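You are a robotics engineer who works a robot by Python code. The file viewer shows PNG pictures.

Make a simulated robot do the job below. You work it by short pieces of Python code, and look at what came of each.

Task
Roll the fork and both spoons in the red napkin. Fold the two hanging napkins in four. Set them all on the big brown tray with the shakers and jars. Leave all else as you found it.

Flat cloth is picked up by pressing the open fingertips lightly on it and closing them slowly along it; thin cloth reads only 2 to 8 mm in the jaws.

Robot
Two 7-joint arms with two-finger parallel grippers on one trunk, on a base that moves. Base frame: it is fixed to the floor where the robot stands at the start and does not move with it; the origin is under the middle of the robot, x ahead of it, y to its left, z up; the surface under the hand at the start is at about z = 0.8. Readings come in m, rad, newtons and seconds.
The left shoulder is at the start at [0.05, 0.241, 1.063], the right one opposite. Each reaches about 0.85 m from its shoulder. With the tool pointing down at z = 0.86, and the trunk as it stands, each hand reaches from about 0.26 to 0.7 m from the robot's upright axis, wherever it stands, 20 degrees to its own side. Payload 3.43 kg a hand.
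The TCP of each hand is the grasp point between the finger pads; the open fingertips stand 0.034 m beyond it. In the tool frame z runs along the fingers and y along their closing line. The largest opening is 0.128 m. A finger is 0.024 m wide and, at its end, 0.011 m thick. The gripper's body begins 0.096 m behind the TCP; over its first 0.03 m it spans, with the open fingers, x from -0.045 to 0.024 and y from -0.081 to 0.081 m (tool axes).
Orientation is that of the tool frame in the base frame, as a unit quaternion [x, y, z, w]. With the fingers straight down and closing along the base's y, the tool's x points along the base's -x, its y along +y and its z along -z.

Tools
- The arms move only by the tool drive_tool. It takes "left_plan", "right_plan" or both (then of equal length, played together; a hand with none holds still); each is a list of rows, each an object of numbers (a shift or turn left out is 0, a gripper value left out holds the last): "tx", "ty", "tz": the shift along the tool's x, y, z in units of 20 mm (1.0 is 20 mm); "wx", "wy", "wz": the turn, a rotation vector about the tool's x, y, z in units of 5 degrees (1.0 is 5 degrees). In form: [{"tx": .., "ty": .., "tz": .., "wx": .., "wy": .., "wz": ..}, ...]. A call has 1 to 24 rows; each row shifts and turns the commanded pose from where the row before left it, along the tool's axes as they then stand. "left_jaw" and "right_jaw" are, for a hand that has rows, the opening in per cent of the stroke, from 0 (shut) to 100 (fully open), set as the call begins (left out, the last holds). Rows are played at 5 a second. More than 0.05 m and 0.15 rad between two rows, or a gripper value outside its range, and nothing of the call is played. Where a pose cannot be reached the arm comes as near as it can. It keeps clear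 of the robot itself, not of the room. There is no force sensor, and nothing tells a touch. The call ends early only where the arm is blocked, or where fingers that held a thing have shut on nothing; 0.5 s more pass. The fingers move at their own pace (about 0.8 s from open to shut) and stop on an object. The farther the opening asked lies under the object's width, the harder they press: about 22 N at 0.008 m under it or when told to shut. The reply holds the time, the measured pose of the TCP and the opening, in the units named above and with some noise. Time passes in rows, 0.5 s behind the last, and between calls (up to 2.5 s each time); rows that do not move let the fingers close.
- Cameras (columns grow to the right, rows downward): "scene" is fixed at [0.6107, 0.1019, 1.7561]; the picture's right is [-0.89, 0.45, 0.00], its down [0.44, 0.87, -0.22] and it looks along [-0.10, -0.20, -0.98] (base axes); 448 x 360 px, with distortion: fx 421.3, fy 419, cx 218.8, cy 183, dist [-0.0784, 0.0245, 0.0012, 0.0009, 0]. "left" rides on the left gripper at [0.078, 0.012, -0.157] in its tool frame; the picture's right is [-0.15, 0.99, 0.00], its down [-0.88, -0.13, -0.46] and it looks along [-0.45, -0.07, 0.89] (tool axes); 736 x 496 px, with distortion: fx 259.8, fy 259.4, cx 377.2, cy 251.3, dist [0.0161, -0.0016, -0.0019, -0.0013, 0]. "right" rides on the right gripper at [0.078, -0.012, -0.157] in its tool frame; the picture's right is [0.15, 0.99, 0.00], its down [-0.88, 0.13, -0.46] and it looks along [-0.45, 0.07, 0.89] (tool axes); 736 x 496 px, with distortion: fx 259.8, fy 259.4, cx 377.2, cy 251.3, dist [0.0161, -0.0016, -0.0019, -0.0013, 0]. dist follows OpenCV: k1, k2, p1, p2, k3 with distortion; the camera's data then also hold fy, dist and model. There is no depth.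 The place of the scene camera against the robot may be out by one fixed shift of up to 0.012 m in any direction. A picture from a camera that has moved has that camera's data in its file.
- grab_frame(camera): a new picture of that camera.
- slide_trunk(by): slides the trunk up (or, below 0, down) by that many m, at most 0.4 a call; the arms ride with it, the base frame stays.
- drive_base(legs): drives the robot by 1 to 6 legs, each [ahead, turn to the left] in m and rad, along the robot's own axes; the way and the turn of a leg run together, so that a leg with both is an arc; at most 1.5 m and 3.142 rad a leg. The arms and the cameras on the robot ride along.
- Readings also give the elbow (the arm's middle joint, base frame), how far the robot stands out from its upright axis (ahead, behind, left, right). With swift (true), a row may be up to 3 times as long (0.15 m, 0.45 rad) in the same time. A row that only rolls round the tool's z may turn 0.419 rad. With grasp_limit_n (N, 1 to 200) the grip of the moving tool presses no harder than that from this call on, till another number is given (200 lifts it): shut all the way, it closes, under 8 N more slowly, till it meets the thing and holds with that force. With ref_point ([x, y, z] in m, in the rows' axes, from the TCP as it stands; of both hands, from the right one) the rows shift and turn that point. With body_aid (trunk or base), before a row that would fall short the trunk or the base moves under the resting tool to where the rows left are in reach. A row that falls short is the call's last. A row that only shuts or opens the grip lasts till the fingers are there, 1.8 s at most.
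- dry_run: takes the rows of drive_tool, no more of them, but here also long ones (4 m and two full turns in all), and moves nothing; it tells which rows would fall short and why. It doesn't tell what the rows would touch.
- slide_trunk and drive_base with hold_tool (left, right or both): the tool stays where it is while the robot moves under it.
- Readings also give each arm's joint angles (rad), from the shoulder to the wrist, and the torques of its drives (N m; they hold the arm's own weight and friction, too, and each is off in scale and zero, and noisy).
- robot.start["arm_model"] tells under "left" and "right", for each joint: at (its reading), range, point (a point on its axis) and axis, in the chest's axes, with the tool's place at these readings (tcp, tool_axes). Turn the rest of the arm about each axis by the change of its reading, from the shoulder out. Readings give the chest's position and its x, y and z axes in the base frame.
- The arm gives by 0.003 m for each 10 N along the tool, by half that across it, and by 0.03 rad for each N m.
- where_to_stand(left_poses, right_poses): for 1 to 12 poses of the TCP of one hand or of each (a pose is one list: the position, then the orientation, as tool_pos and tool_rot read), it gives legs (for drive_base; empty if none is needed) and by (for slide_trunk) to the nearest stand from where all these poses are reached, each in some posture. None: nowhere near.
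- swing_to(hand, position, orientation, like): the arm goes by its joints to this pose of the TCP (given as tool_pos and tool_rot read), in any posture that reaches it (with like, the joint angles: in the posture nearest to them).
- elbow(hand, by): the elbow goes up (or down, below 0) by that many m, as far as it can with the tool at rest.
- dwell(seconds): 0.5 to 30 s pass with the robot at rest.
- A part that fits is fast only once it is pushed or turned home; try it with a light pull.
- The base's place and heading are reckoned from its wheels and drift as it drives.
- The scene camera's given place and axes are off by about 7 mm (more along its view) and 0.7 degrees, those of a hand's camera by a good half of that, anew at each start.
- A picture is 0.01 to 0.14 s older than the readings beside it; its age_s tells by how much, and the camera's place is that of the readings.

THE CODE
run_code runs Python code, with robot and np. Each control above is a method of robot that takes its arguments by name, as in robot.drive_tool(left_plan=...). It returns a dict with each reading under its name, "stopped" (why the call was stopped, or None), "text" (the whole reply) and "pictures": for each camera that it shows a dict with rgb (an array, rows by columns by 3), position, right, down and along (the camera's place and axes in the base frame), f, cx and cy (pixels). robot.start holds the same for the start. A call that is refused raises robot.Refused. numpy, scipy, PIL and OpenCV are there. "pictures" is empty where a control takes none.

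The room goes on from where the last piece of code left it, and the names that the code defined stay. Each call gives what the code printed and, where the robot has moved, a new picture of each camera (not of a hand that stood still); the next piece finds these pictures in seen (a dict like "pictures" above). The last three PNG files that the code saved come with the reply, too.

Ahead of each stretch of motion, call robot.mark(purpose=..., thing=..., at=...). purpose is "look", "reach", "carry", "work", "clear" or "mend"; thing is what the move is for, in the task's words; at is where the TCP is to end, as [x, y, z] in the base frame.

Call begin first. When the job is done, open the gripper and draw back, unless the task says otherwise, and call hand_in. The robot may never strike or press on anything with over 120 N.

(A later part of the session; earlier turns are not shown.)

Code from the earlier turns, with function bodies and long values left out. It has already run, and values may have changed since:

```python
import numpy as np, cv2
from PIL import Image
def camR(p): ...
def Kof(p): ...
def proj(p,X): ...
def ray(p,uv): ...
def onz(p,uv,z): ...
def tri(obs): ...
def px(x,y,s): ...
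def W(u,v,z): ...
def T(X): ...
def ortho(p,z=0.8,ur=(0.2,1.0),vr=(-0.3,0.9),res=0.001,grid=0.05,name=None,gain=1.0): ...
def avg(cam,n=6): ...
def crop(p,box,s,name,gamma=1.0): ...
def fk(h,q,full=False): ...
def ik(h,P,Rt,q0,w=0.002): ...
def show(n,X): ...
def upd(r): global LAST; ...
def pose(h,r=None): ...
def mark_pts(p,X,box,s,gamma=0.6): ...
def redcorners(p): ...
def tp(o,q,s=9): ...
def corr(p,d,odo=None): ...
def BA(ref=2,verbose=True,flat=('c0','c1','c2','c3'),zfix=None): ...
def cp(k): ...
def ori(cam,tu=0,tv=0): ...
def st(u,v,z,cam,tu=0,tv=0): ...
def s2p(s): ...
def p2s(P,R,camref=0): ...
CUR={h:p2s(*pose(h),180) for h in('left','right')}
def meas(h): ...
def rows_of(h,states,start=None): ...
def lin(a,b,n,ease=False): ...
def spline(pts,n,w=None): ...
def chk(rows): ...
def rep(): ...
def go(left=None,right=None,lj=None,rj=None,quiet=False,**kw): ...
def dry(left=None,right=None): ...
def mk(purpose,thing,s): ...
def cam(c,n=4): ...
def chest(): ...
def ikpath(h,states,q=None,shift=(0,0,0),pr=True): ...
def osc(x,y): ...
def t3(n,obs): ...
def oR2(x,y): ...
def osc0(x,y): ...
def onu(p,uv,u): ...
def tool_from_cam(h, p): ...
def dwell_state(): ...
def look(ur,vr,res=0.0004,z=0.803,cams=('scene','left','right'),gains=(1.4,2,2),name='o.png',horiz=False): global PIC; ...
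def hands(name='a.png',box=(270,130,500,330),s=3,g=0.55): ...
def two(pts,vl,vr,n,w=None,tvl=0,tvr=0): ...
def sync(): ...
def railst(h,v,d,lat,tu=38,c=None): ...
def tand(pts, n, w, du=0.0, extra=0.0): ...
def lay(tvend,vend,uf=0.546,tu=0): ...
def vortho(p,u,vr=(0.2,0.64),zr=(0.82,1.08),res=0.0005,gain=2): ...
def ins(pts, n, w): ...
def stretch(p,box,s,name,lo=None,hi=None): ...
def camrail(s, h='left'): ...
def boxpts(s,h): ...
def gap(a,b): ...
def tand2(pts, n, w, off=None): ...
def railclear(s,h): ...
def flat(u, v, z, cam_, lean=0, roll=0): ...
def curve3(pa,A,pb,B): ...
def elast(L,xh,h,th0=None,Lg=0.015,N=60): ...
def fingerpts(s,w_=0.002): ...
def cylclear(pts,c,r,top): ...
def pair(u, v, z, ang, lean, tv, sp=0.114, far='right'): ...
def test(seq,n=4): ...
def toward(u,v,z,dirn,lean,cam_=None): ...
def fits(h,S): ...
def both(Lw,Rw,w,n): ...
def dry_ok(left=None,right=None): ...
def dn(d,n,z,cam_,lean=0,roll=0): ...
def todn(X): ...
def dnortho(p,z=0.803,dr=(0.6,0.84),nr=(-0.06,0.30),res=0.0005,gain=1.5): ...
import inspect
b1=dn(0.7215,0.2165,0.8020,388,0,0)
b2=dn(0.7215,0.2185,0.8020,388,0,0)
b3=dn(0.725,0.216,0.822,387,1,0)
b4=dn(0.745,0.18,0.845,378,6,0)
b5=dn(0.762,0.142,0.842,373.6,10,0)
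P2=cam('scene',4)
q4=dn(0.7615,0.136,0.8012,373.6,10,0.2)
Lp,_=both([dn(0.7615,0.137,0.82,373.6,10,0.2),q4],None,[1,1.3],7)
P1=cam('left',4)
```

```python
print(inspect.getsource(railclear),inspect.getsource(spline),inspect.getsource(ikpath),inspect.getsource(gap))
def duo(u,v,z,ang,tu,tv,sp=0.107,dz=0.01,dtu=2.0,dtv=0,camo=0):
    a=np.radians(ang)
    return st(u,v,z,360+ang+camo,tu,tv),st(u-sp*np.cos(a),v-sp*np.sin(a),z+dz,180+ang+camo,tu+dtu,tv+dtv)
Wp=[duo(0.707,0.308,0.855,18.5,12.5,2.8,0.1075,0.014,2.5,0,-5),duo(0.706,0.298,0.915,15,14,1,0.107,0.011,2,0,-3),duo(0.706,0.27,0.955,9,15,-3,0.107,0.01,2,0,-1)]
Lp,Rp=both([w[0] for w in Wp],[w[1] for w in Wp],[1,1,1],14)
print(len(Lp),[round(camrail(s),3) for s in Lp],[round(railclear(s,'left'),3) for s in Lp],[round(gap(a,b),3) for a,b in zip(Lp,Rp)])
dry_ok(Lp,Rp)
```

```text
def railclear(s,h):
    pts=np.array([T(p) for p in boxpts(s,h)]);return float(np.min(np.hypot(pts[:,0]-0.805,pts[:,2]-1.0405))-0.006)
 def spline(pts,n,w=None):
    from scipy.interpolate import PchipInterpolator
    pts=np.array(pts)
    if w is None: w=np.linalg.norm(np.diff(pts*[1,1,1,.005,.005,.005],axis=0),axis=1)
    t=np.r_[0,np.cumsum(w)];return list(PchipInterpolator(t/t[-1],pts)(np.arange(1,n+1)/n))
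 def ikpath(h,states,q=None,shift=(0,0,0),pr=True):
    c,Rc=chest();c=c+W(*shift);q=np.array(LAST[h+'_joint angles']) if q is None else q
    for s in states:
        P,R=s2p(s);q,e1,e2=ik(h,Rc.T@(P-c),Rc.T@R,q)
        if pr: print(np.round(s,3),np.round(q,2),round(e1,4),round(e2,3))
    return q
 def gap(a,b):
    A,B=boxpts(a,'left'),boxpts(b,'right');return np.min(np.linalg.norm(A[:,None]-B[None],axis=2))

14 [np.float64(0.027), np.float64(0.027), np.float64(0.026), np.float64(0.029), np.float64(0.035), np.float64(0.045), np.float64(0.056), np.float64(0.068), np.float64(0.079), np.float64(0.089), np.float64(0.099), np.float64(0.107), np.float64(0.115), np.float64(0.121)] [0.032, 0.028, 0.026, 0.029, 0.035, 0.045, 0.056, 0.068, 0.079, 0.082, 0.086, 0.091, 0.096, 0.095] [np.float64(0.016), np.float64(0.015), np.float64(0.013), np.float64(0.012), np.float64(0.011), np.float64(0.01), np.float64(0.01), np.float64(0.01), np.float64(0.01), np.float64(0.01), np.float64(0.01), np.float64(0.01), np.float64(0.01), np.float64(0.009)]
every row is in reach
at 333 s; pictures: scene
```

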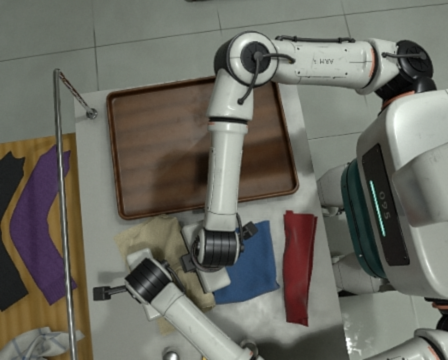

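```python
Wp=[duo(0.707,0.308,0.855,18.5,11.5,2.8,0.1075,0.014,3.7,0.5,-5),duo(0.706,0.298,0.915,15,12,1,0.107,0.011,3.7,0.3,-3),duo(0.706,0.27,0.955,9,13,-3,0.107,0.01,3.7,0,-1)]
Lp,Rp=both([w[0] for w in Wp],[w[1] for w in Wp],[1,1,1],15)
print(min(camrail(s) for s in Lp),min(gap(a,b) for a,b in zip(Lp,Rp)))
mk('work','beige napkin',Wp[-1][0])
go(left=[CUR['left']],lj=0,grasp_limit_n=200)
go(left=Lp,right=Rp,lj=0,rj=0)
hands('h.png',box=(200,80,560,340),s=2)
crop(cam('scene',4),(80,170,300,360),5,'c.png',0.8)
```

```text
0.02469002708426045 0.01587436171049422
left at [0.7088 0.3094 0.8044] [373.5   9.8   2.5] err mm [ 0.6 -1.8  3.2] [-0.1  0.1 -0.1] w 0.0036 q [1.689, 0.19, -1.763, 1.114, -1.55, 1.398, 1.136]
right at [0.6053 0.2738 0.823 ] [193.3  13.3   3.5] err mm [-0.9 -0.3  1. ] [-0.3 -0.3  0.2] w 0.003 q [1.913, 0.105, -1.92, 1.531, -1.433, 1.189, -1.965]
left at [0.7064 0.269  0.9565] [367.9  13.   -3.2] err mm [ 0.4 -1.   1.5] [-0.1  0.  -0.2] w 0.0035 q [1.899, 0.145, -1.606, 1.038, -1.435, 1.555, 1.004]
right at [0.6    0.253  0.9655] [188.   16.6  -3.3] err mm [-0.3 -0.3  0.5] [ 0.  -0.1 -0.3] w 0.003 q [2.162, 0.089, -1.798, 1.443, -1.26, 1.482, -1.958]
at 339 s; pictures: scene, right, left, h.png, c.png
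```

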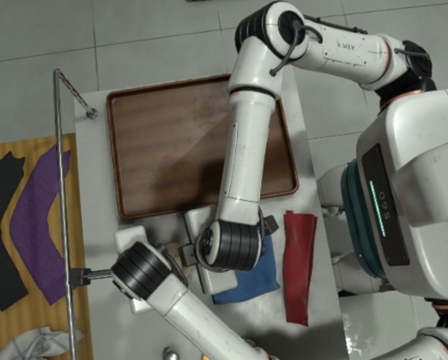

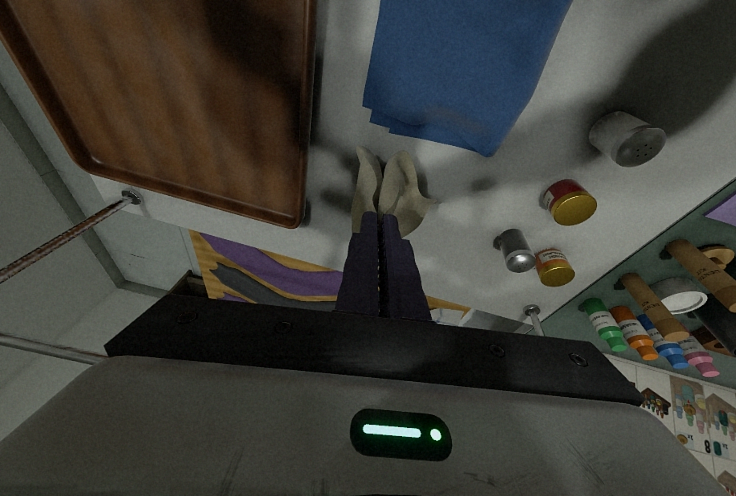

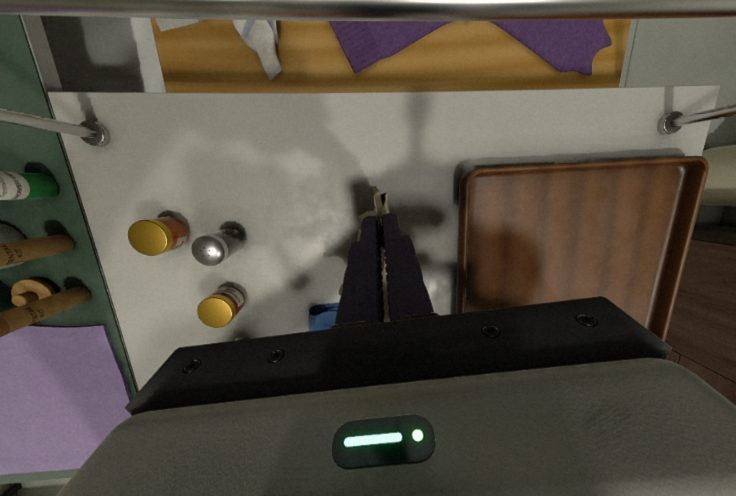

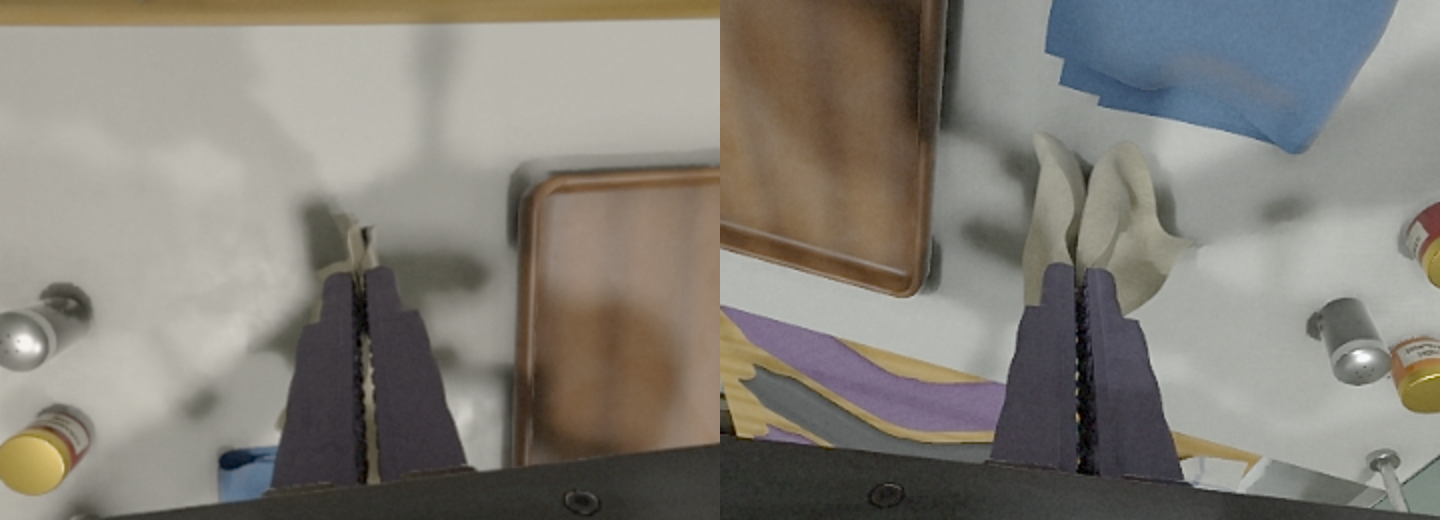

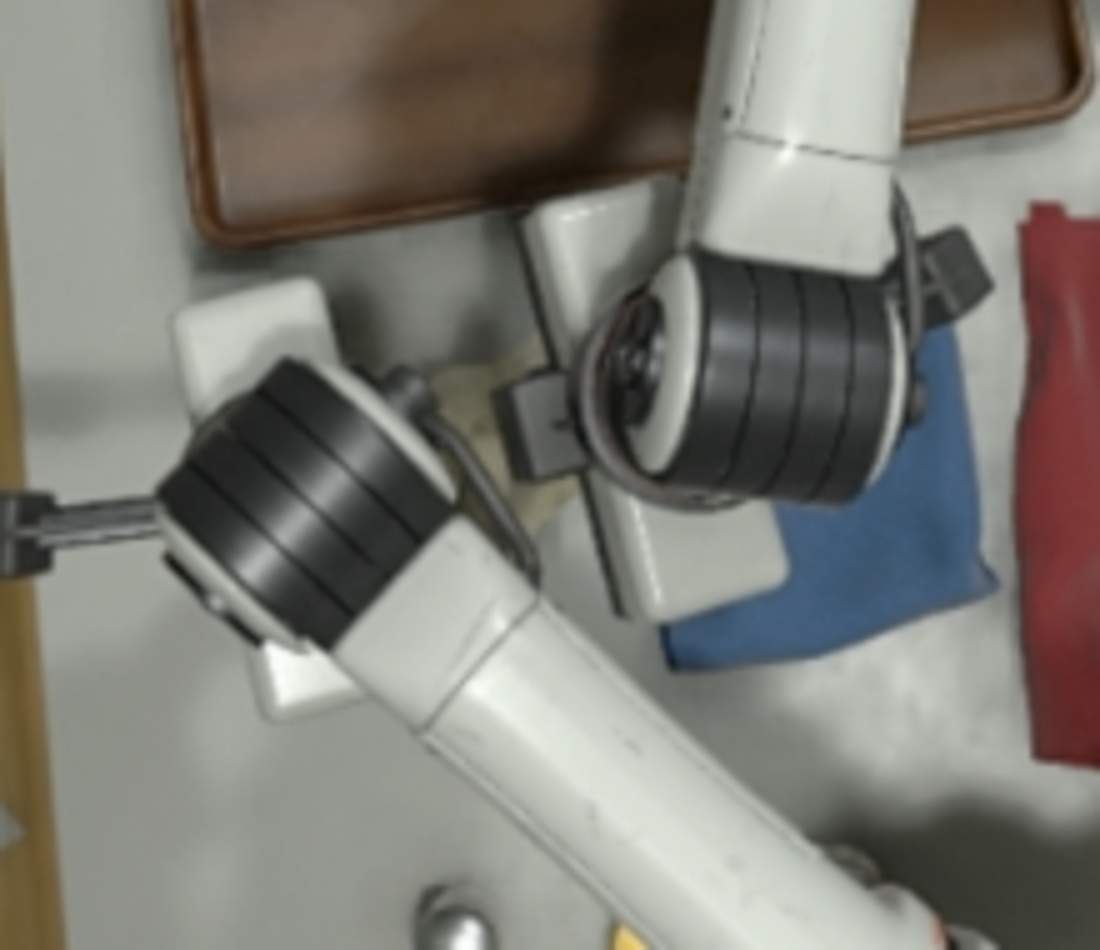

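```python
PL=cam('left',4);PS=cam('scene',4);PR=cam('right',4)
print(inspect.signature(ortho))
ims=[ortho(p,z=0.828,ur=(0.52,0.80),vr=(-0.2,0.2),res=0.0005,grid=0.02,gain=g) for p,g in((PL,2),(PS,1.5))]
Image.fromarray(np.vstack(ims)).save('o.png')
def D(u,v,z,ang,tu,tv,sp=0.106,dz=0.008): return duo(u,v,z,ang,tu,tv,sp,dz,3.7,0,0)
Wp=[D(0.709,0.19,0.956,3,15,-8),D(0.711,0.128,0.953,0,17.5,-11.5),D(0.712,0.108,0.936,0,18.5,-12.5),D(0.712,0.088,0.910,0,20,-13.5),D(0.712,0.045,0.864,0,23,-16),D(0.712,0.003,0.826,0,26,-18.5,dz=0.0)]
Lp,Rp=both([w[0] for w in Wp],[w[1] for w in Wp],[1.6,1.4,0.7,0.9,1.6,1.6],24)
print(len(Lp),min(railclear(s,'left') for s in Lp),[round(gap(a,b),3) for a,b in zip(Lp,Rp)])
dry_ok(Lp,Rp)
Wq=[D(0.712,-0.015,0.828,0,26,-24,dz=0),D(0.712,-0.04,0.845,0,26,-30,dz=0)]
dry_ok(Lp[1::2]+[w[0] for w in Wq],Rp[1::2]+[w[1] for w in Wq])
```

```text
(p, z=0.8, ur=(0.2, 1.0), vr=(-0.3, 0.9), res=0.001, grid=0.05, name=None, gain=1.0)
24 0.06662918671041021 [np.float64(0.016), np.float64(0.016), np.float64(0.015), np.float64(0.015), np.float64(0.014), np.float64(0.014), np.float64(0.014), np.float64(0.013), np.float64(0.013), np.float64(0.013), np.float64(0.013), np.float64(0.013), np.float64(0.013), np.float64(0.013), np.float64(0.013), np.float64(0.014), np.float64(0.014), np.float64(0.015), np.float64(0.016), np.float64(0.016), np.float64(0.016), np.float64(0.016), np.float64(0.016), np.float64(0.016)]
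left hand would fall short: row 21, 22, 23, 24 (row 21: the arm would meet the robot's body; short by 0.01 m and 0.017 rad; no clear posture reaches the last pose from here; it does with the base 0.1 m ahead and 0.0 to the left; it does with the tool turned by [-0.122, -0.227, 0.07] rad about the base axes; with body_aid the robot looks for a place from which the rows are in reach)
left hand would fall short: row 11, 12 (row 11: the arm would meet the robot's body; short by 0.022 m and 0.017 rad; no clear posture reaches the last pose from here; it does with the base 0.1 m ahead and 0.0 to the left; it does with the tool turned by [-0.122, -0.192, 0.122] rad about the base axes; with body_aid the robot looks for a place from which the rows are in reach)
at 339 s; pictures: scene, o.png
```

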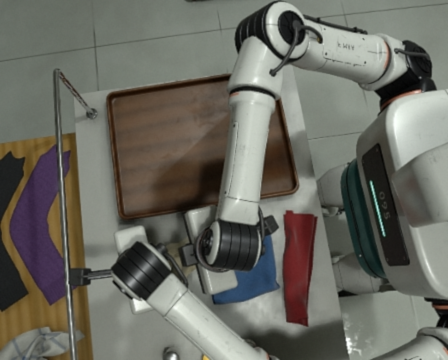

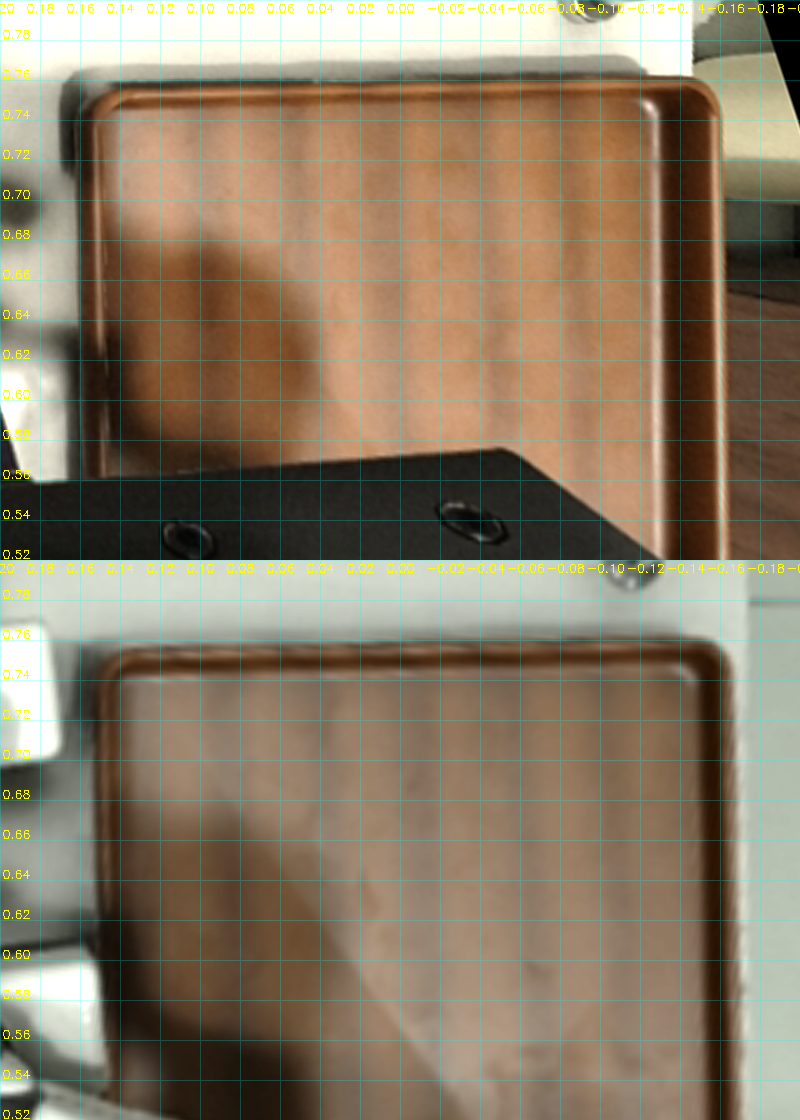

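```python
def tryend(u,v,z,tu,tv,dtu=3.7,dtv=0,camo=0,pr=True):
    L0,R0=CUR['left'],CUR['right']
    Lm,Rm=duo(0.711,0.128,0.953,0,(13+tu)/2,(tv-3)/2-2,0.106,0.008,(3.7+dtu)/2,dtv/2,camo/2);L1,R1=duo(u,v,z,0,tu,tv,0.106,0,dtu,dtv,camo)
    Lp=spline([L0,Lm,L1],12,[1,1]);Rp=spline([R0,Rm,R1],12,[1,1])
    t=robot.dry_run(left_plan=rows_of('left',Lp),right_plan=rows_of('right',Rp))['text']
    print((u,v,z,tu,tv,dtu,dtv,camo),round(gap(L1,R1),3),t[:150].replace('\n',' '))
for a in[(26,-18.5,8),(26,-18.5,14),(26,-25,4),(20,-25,4),(20,-30,4),(16,-32,4),(30,-20,4),(34,-14,4),(34,-20,8),(20,-28,10)]:
    tryend(0.712,0.003,0.826,*a)
```

```text
(0.712, 0.003, 0.826, 26, -18.5, 8, 0, 0) 0.025 left hand would fall short: row 11, 12 (row 11: the arm would meet the robot's body; short by 0.012 m and 0.0 rad; no clear posture reaches the last p
(0.712, 0.003, 0.826, 26, -18.5, 14, 0, 0) 0.034 left hand would fall short: row 11, 12 (row 11: the arm would meet the robot's body; short by 0.012 m and 0.0 rad; no clear posture reaches the last p
(0.712, 0.003, 0.826, 26, -25, 4, 0, 0) 0.013 every row is in reach
(0.712, 0.003, 0.826, 20, -25, 4, 0, 0) 0.018 left hand would fall short: row 12 (row 12: the arm would meet the robot's body; short by 0.023 m and 0.017 rad; no clear posture reaches the last pos
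(0.712, 0.003, 0.826, 20, -30, 4, 0, 0) 0.016 every row is in reach
(0.712, 0.003, 0.826, 16, -32, 4, 0, 0) 0.019 every row is in reach
(0.712, 0.003, 0.826, 30, -20, 4, 0, 0) 0.012 left hand would fall short: row 12 (row 12: the arm would meet the robot's body; short by 0.011 m and 0.0 rad; no clear posture reaches the last pose 
(0.712, 0.003, 0.826, 34, -14, 4, 0, 0) 0.012 left hand would fall short: row 11, 12 (row 11: the arm would meet the robot's body; short by 0.02 m and 0.017 rad; no clear posture reaches the last 
(0.712, 0.003, 0.826, 34, -20, 8, 0, 0) 0.013 every row is in reach
(0.712, 0.003, 0.826, 20, -28, 10, 0, 0) 0.025 every row is in reach
at 339 s; pictures: scene
```

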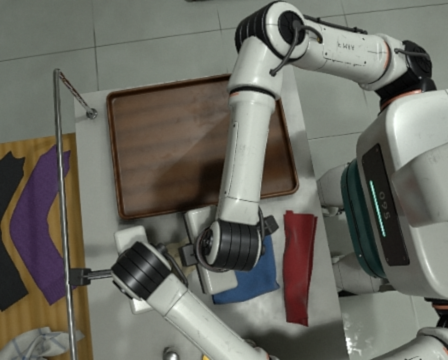

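```python
def D2(u,v,z,ang,tu,tv,tvr,sp=0.106,dz=0.008,dtu=3.5): return duo(u,v,z,ang,tu,tv,sp,dz,dtu,tvr-tv,0)
Wp=[D2(0.708,0.19,0.956,3,14,-8,-4),D2(0.709,0.128,0.953,0,15,-14,-2),D2(0.709,0.108,0.936,0,15.5,-17,0),D2(0.709,0.088,0.910,0,16,-20,3),D2(0.709,0.046,0.864,0,16.5,-26,10,dz=0.003),D2(0.709,0.016,0.836,0,17,-30,16,dz=-0.003)]
Lp,Rp=both([w[0] for w in Wp],[w[1] for w in Wp],[1.6,1.4,0.7,0.9,1.6,1.3],24)
print(len(Lp),min(railclear(s,'left') for s in Lp),min(gap(a,b) for a,b in zip(Lp,Rp)))
if dry_ok(Lp,Rp):
    mk('carry','beige napkin',Wp[-1][0])
    go(left=Lp,right=Rp)
    hands('h.png',box=(160,60,600,340),s=2,g=0.6)
    look((0.54,0.78),(-0.08,0.18),res=0.0005,z=0.806,horiz=True)
```

```text
24 0.040083824463274256 0.014007126112601997
every row is in reach
left at [0.7087 0.0144 0.8377] [359.8  17.  -30. ] err mm [-0.3 -1.6  1.7] [-0.2  0.  -0. ] w 0.0035 q [1.557, -0.236, -1.548, 0.745, -1.501, 0.988, 0.841]
right at [0.6023 0.0147 0.8334] [180.   20.5  16. ] err mm [-0.7 -1.3  0.4] [-0. -0.  0.] w 0.003 q [1.991, 1.121, -2.025, 2.054, -1.56, 0.988, -2.239]
at 344 s; pictures: scene, right, left, h.png, o.png
```

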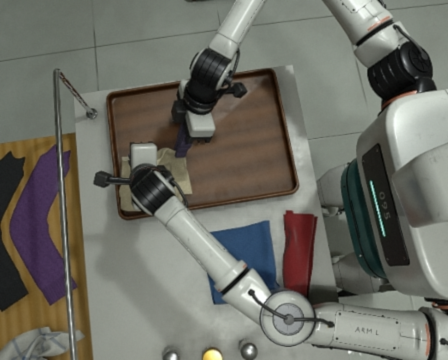

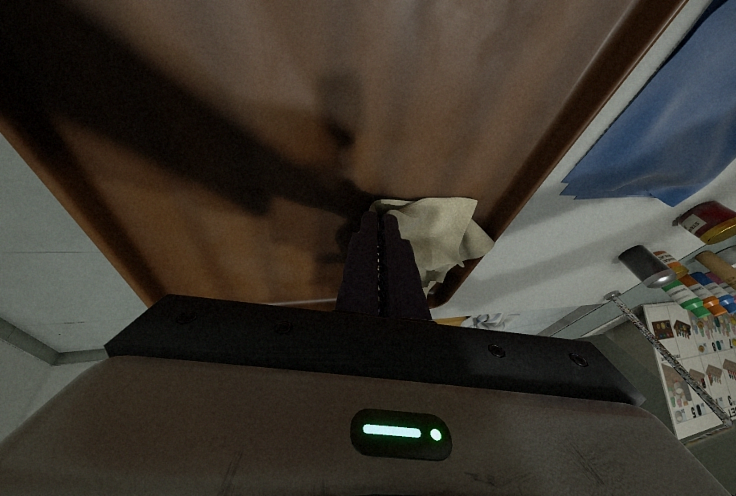

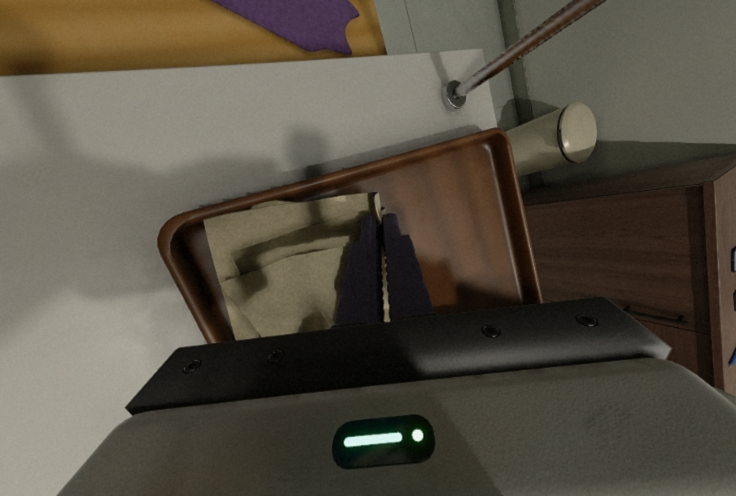

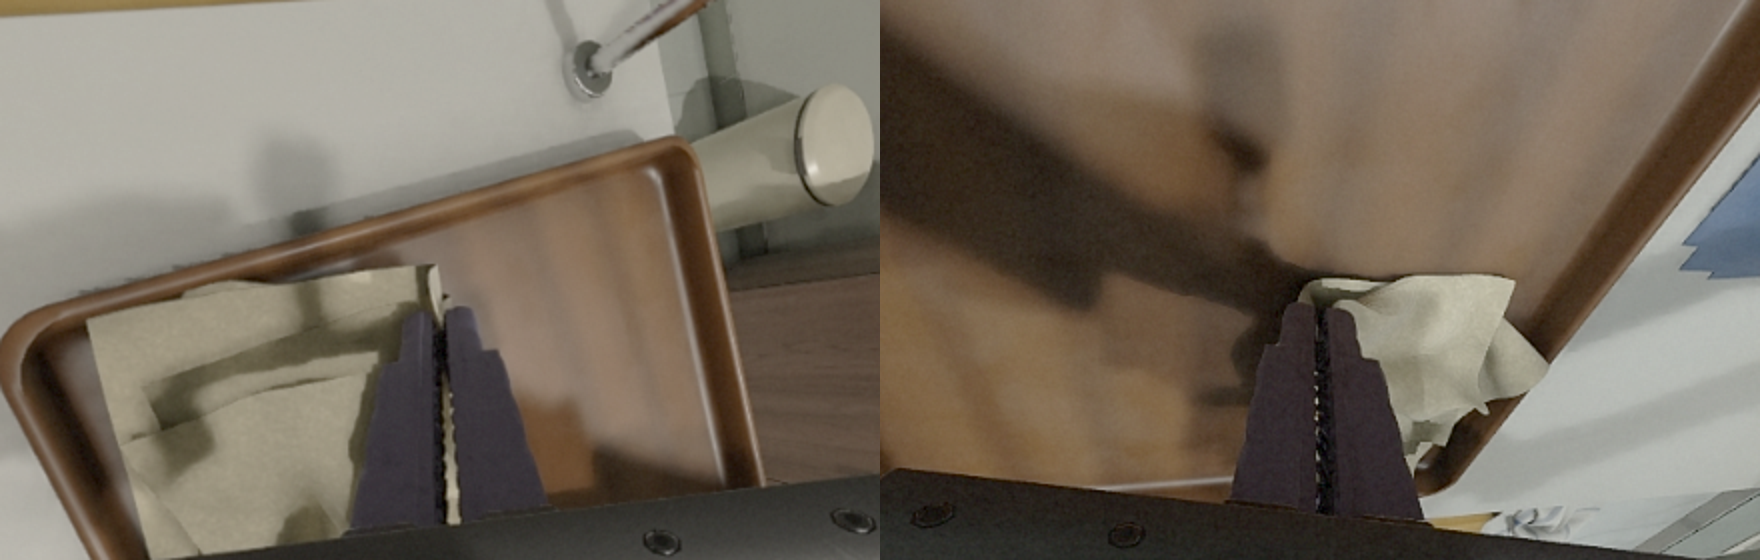

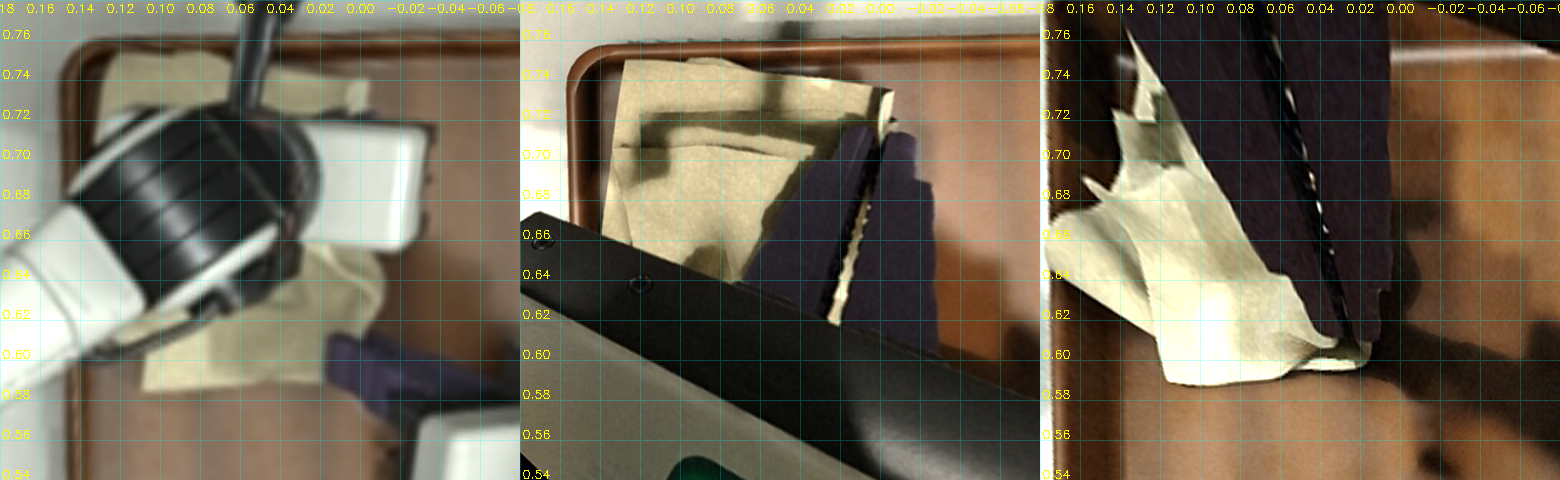

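```python
PL=cam('left',8);PS=cam('scene',8);PR=cam('right',8)
crop(PL,(180,160,420,350),5,'a.png',0.7);crop(PR,(350,170,520,320),7,'b.png',0.6);crop(PS,(100,120,230,230),9,'c.png',0.85)
```

```text
at 344 s; pictures: a.png, b.png, c.png
```

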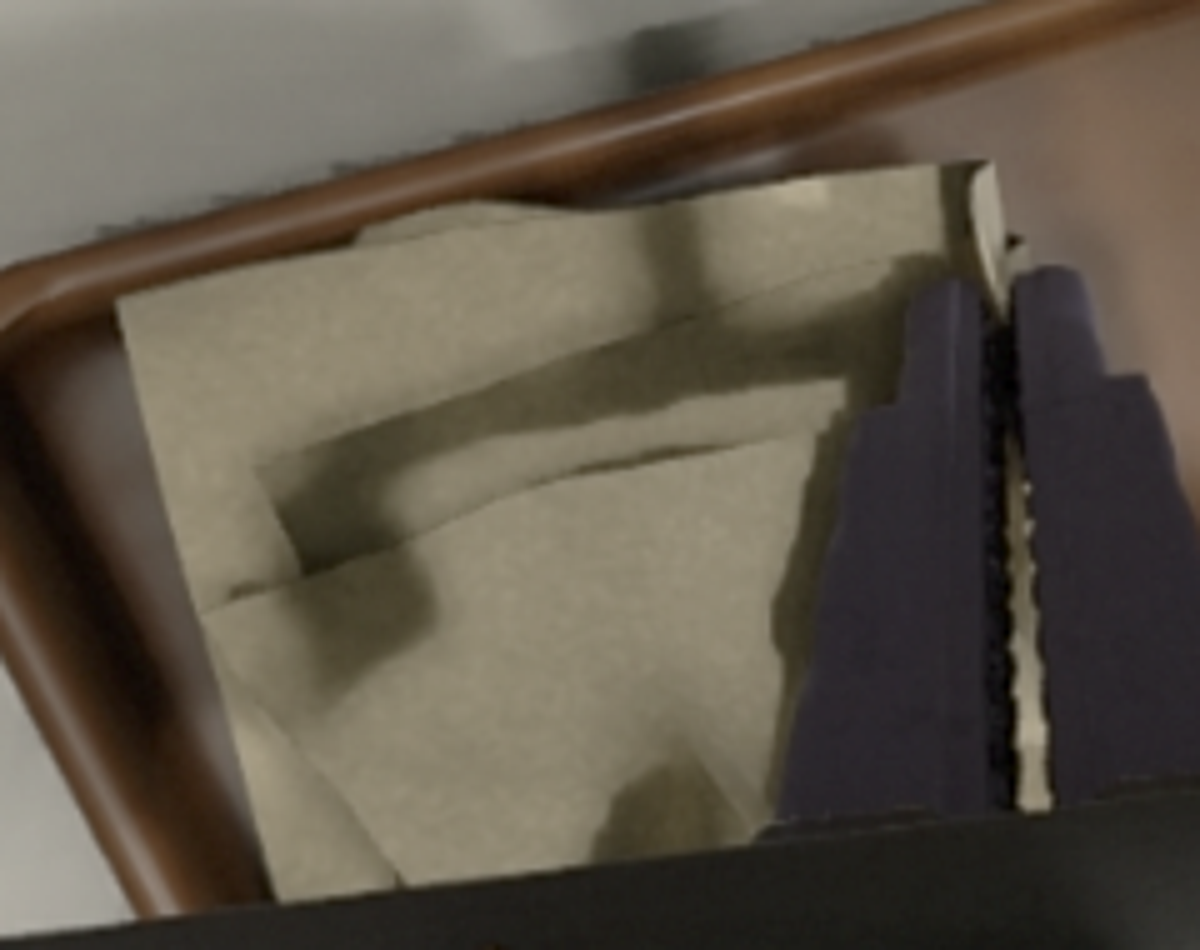

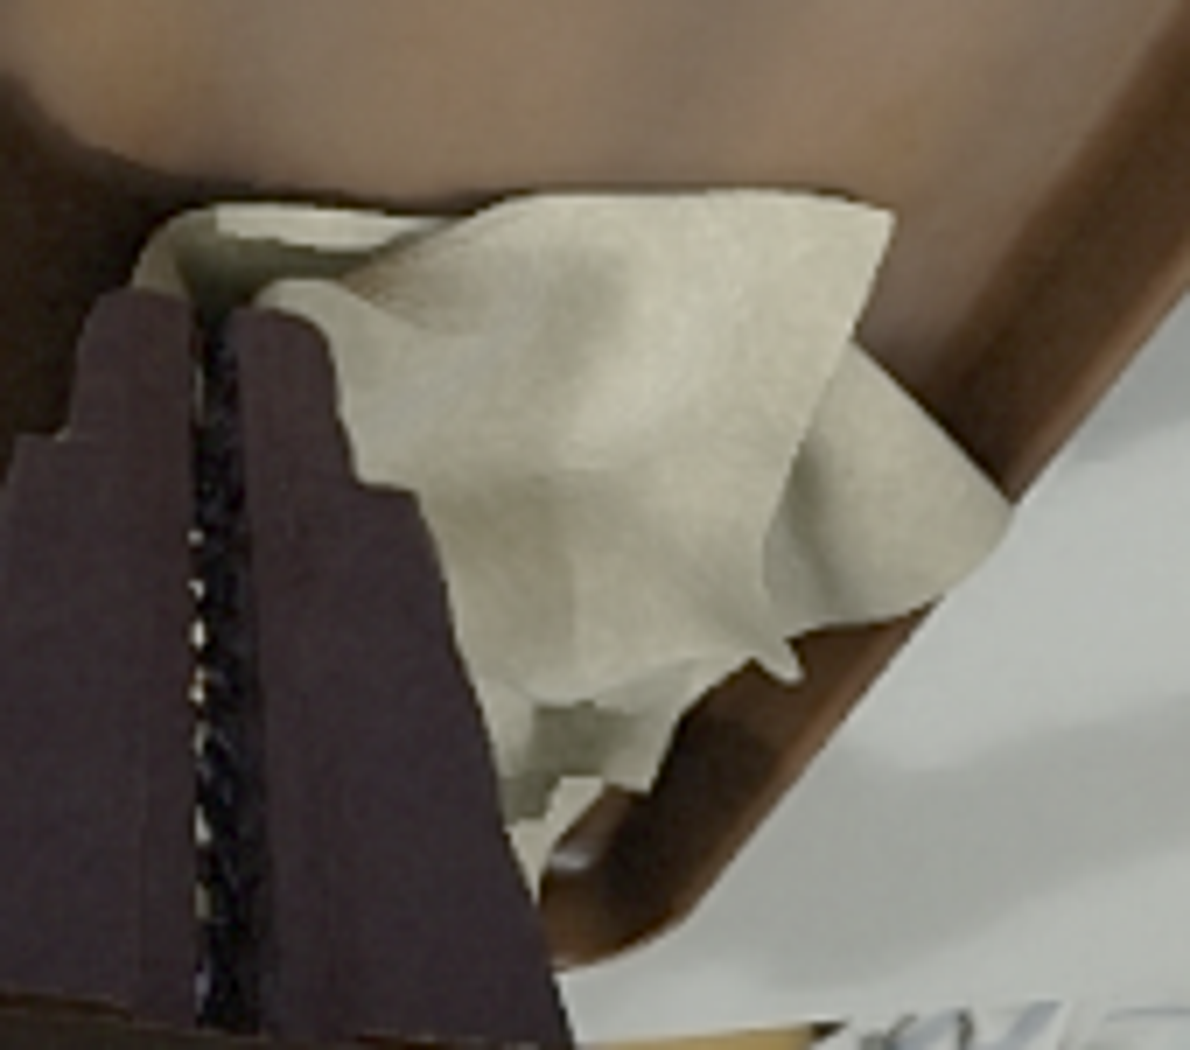

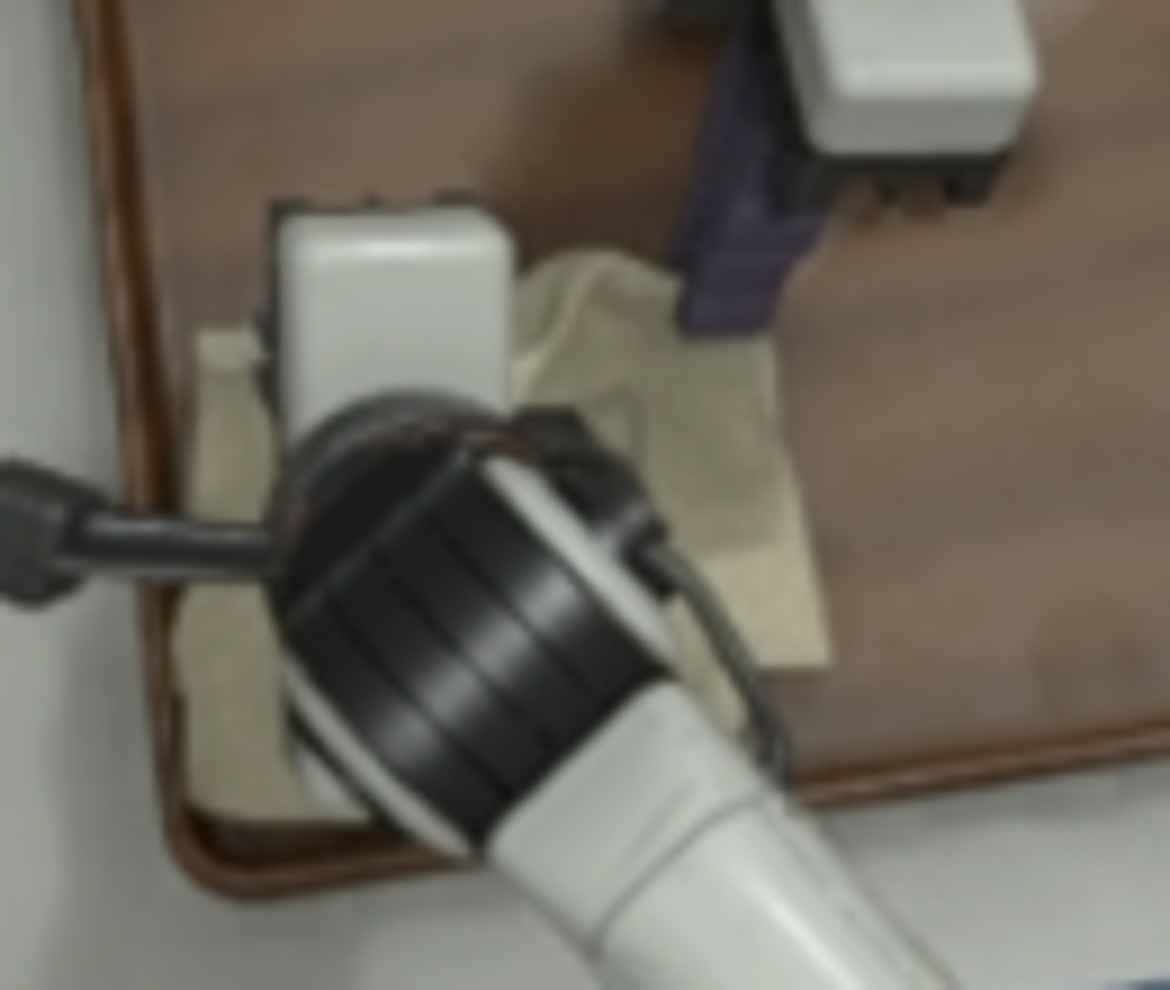

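```python
Wp=[D2(0.708,0.05,0.872,0,16,-26,10,0.107,0.003,2),D2(0.707,0.092,0.92,0,15,-20,2,0.108,0.007,2),D2(0.706,0.122,0.962,0,14,-16,-3,0.108,0.008,2.5)]
Lp,Rp=both([w[0] for w in Wp],[w[1] for w in Wp],[1,1.2,1.1],13)
print(len(Lp),min(railclear(s,'left') for s in Lp),[round(gap(a,b),3) for a,b in zip(Lp,Rp)])
if min(gap(a,b) for a,b in zip(Lp,Rp))>0.011 and dry_ok(Lp,Rp):
    mk('mend','beige napkin',Wp[-1][0])
    go(left=Lp,right=Rp)
    hands('h.png',box=(240,100,540,340),s=3,g=0.6)
    crop(cam('scene',6),(90,130,240,260),7,'c.png',0.85)
```

```text
13 0.039744091991952 [np.float64(0.022), np.float64(0.019), np.float64(0.017), np.float64(0.019), np.float64(0.019), np.float64(0.018), np.float64(0.018), np.float64(0.014), np.float64(0.014), np.float64(0.018), np.float64(0.019), np.float64(0.02), np.float64(0.018)]
every row is in reach
left at [0.7059 0.1201 0.9632] [360.1  14.1 -16.1] err mm [-0.1 -1.9  1.2] [ 0.1  0.1 -0.1] w 0.0035 q [1.847, -0.141, -1.508, 0.756, -1.407, 1.415, 0.862]
right at [0.5976 0.1218 0.9709] [180.1  16.4  -2.7] err mm [-0.4 -0.2  0.9] [ 0.1 -0.1  0.3] w 0.003 q [2.246, 0.485, -1.876, 1.754, -1.271, 1.452, -1.927]
at 348 s; pictures: scene, right, left, h.png, c.png
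```

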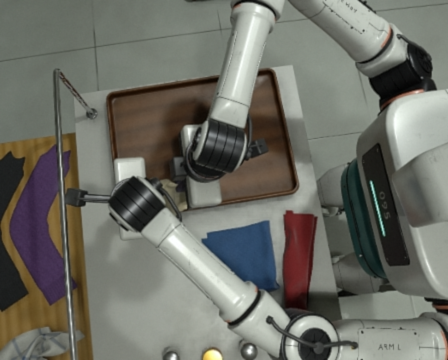

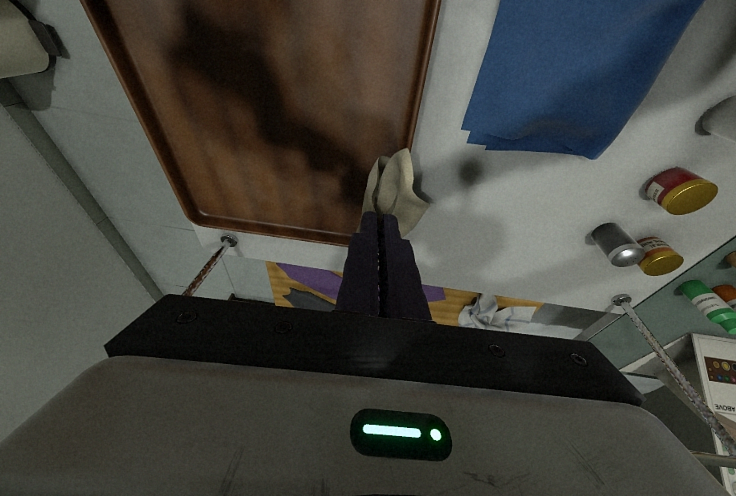

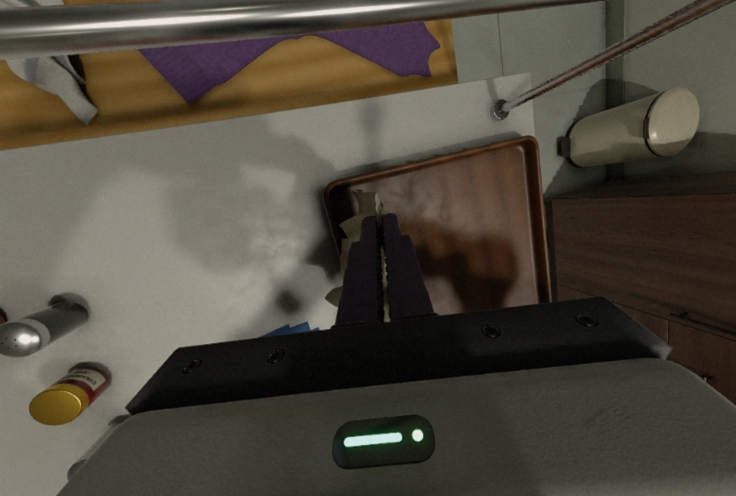

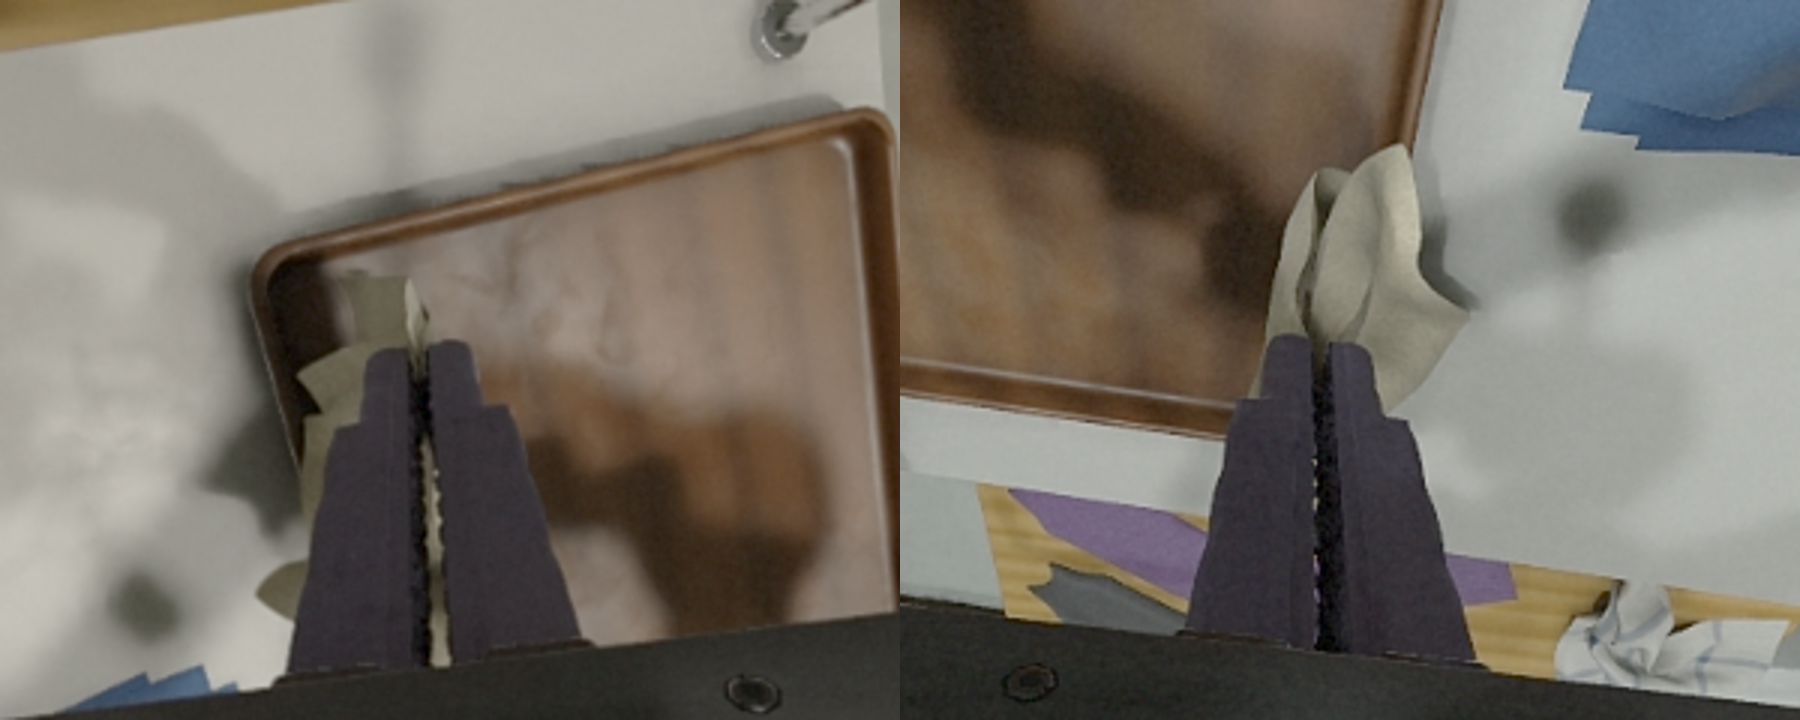

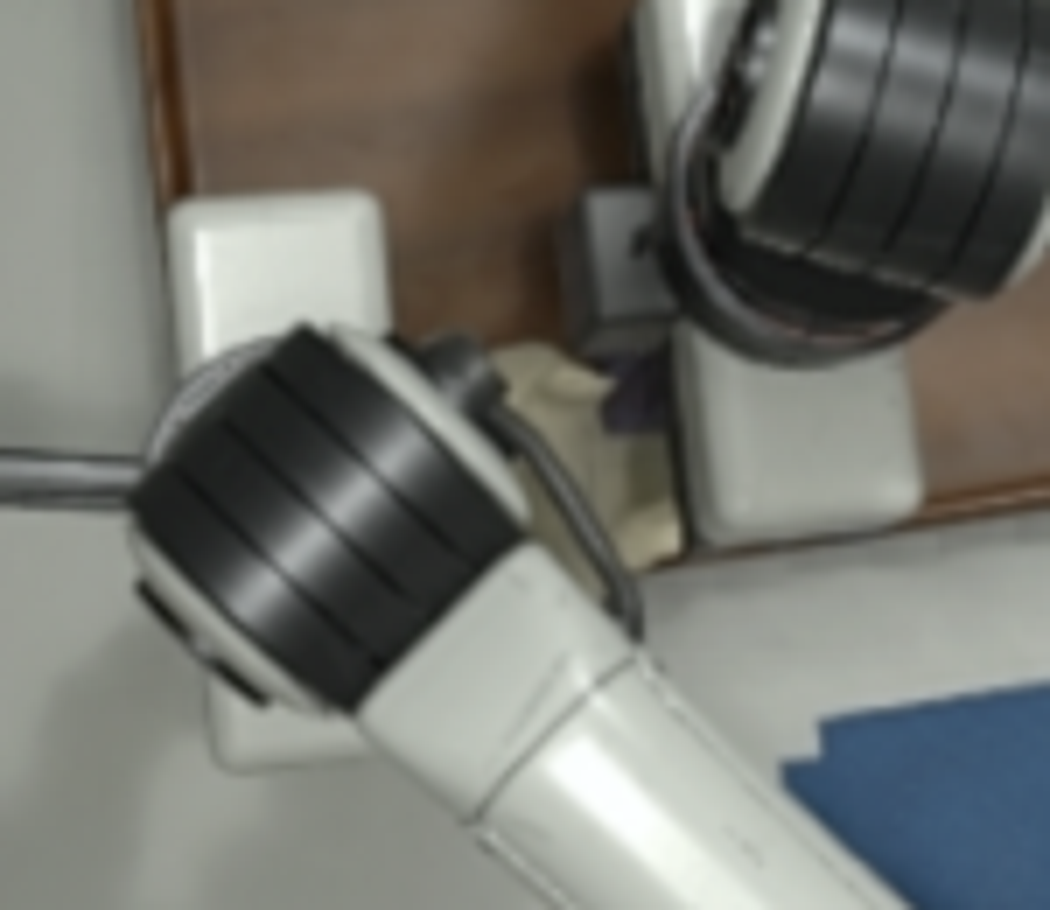

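```python
s0=CUR['left'].copy();s1=s0.copy();s1[0]+=0.018
print(railclear(s1,'left'),camrail(s1))
mk('mend','beige napkin',s1)
go(left=[s0],lj=0,grasp_limit_n=3)
go(left=lin(s0,s1,7))
hands('h.png',box=(240,100,540,340),s=3,g=0.6)
crop(cam('scene',6),(90,130,240,260),7,'c.png',0.85)
```

```text
0.07579045784834612 0.11211920632231909
left at [0.706  0.1202 0.9631] [360.1  14.1 -16.1] err mm [ 0.  -1.8  1.1] [ 0.1  0.1 -0.1] w 0.0042 q [1.847, -0.141, -1.508, 0.756, -1.407, 1.414, 0.862]
right at [0.5978 0.1218 0.9709] [180.1  16.5  -2.6] err mm [-0.2 -0.2  0.9] [0.1 0.  0.4] w 0.003 q [2.246, 0.487, -1.876, 1.754, -1.272, 1.452, -1.927]
left at [0.7233 0.1198 0.9634] [360.1  14.  -16.1] err mm [-0.7 -2.2  1.4] [ 0.1 -0.  -0.1] w 0.0042 q [1.843, -0.223, -1.501, 0.56, -1.4, 1.431, 0.749]
right at [0.5982 0.1218 0.971 ] [180.1  16.6  -2.6] err mm [ 0.2 -0.2  1. ] [0.1 0.1 0.4] w 0.003 q [2.246, 0.487, -1.876, 1.756, -1.274, 1.45, -1.925]
at 352 s; pictures: scene, left, h.png, c.png
```

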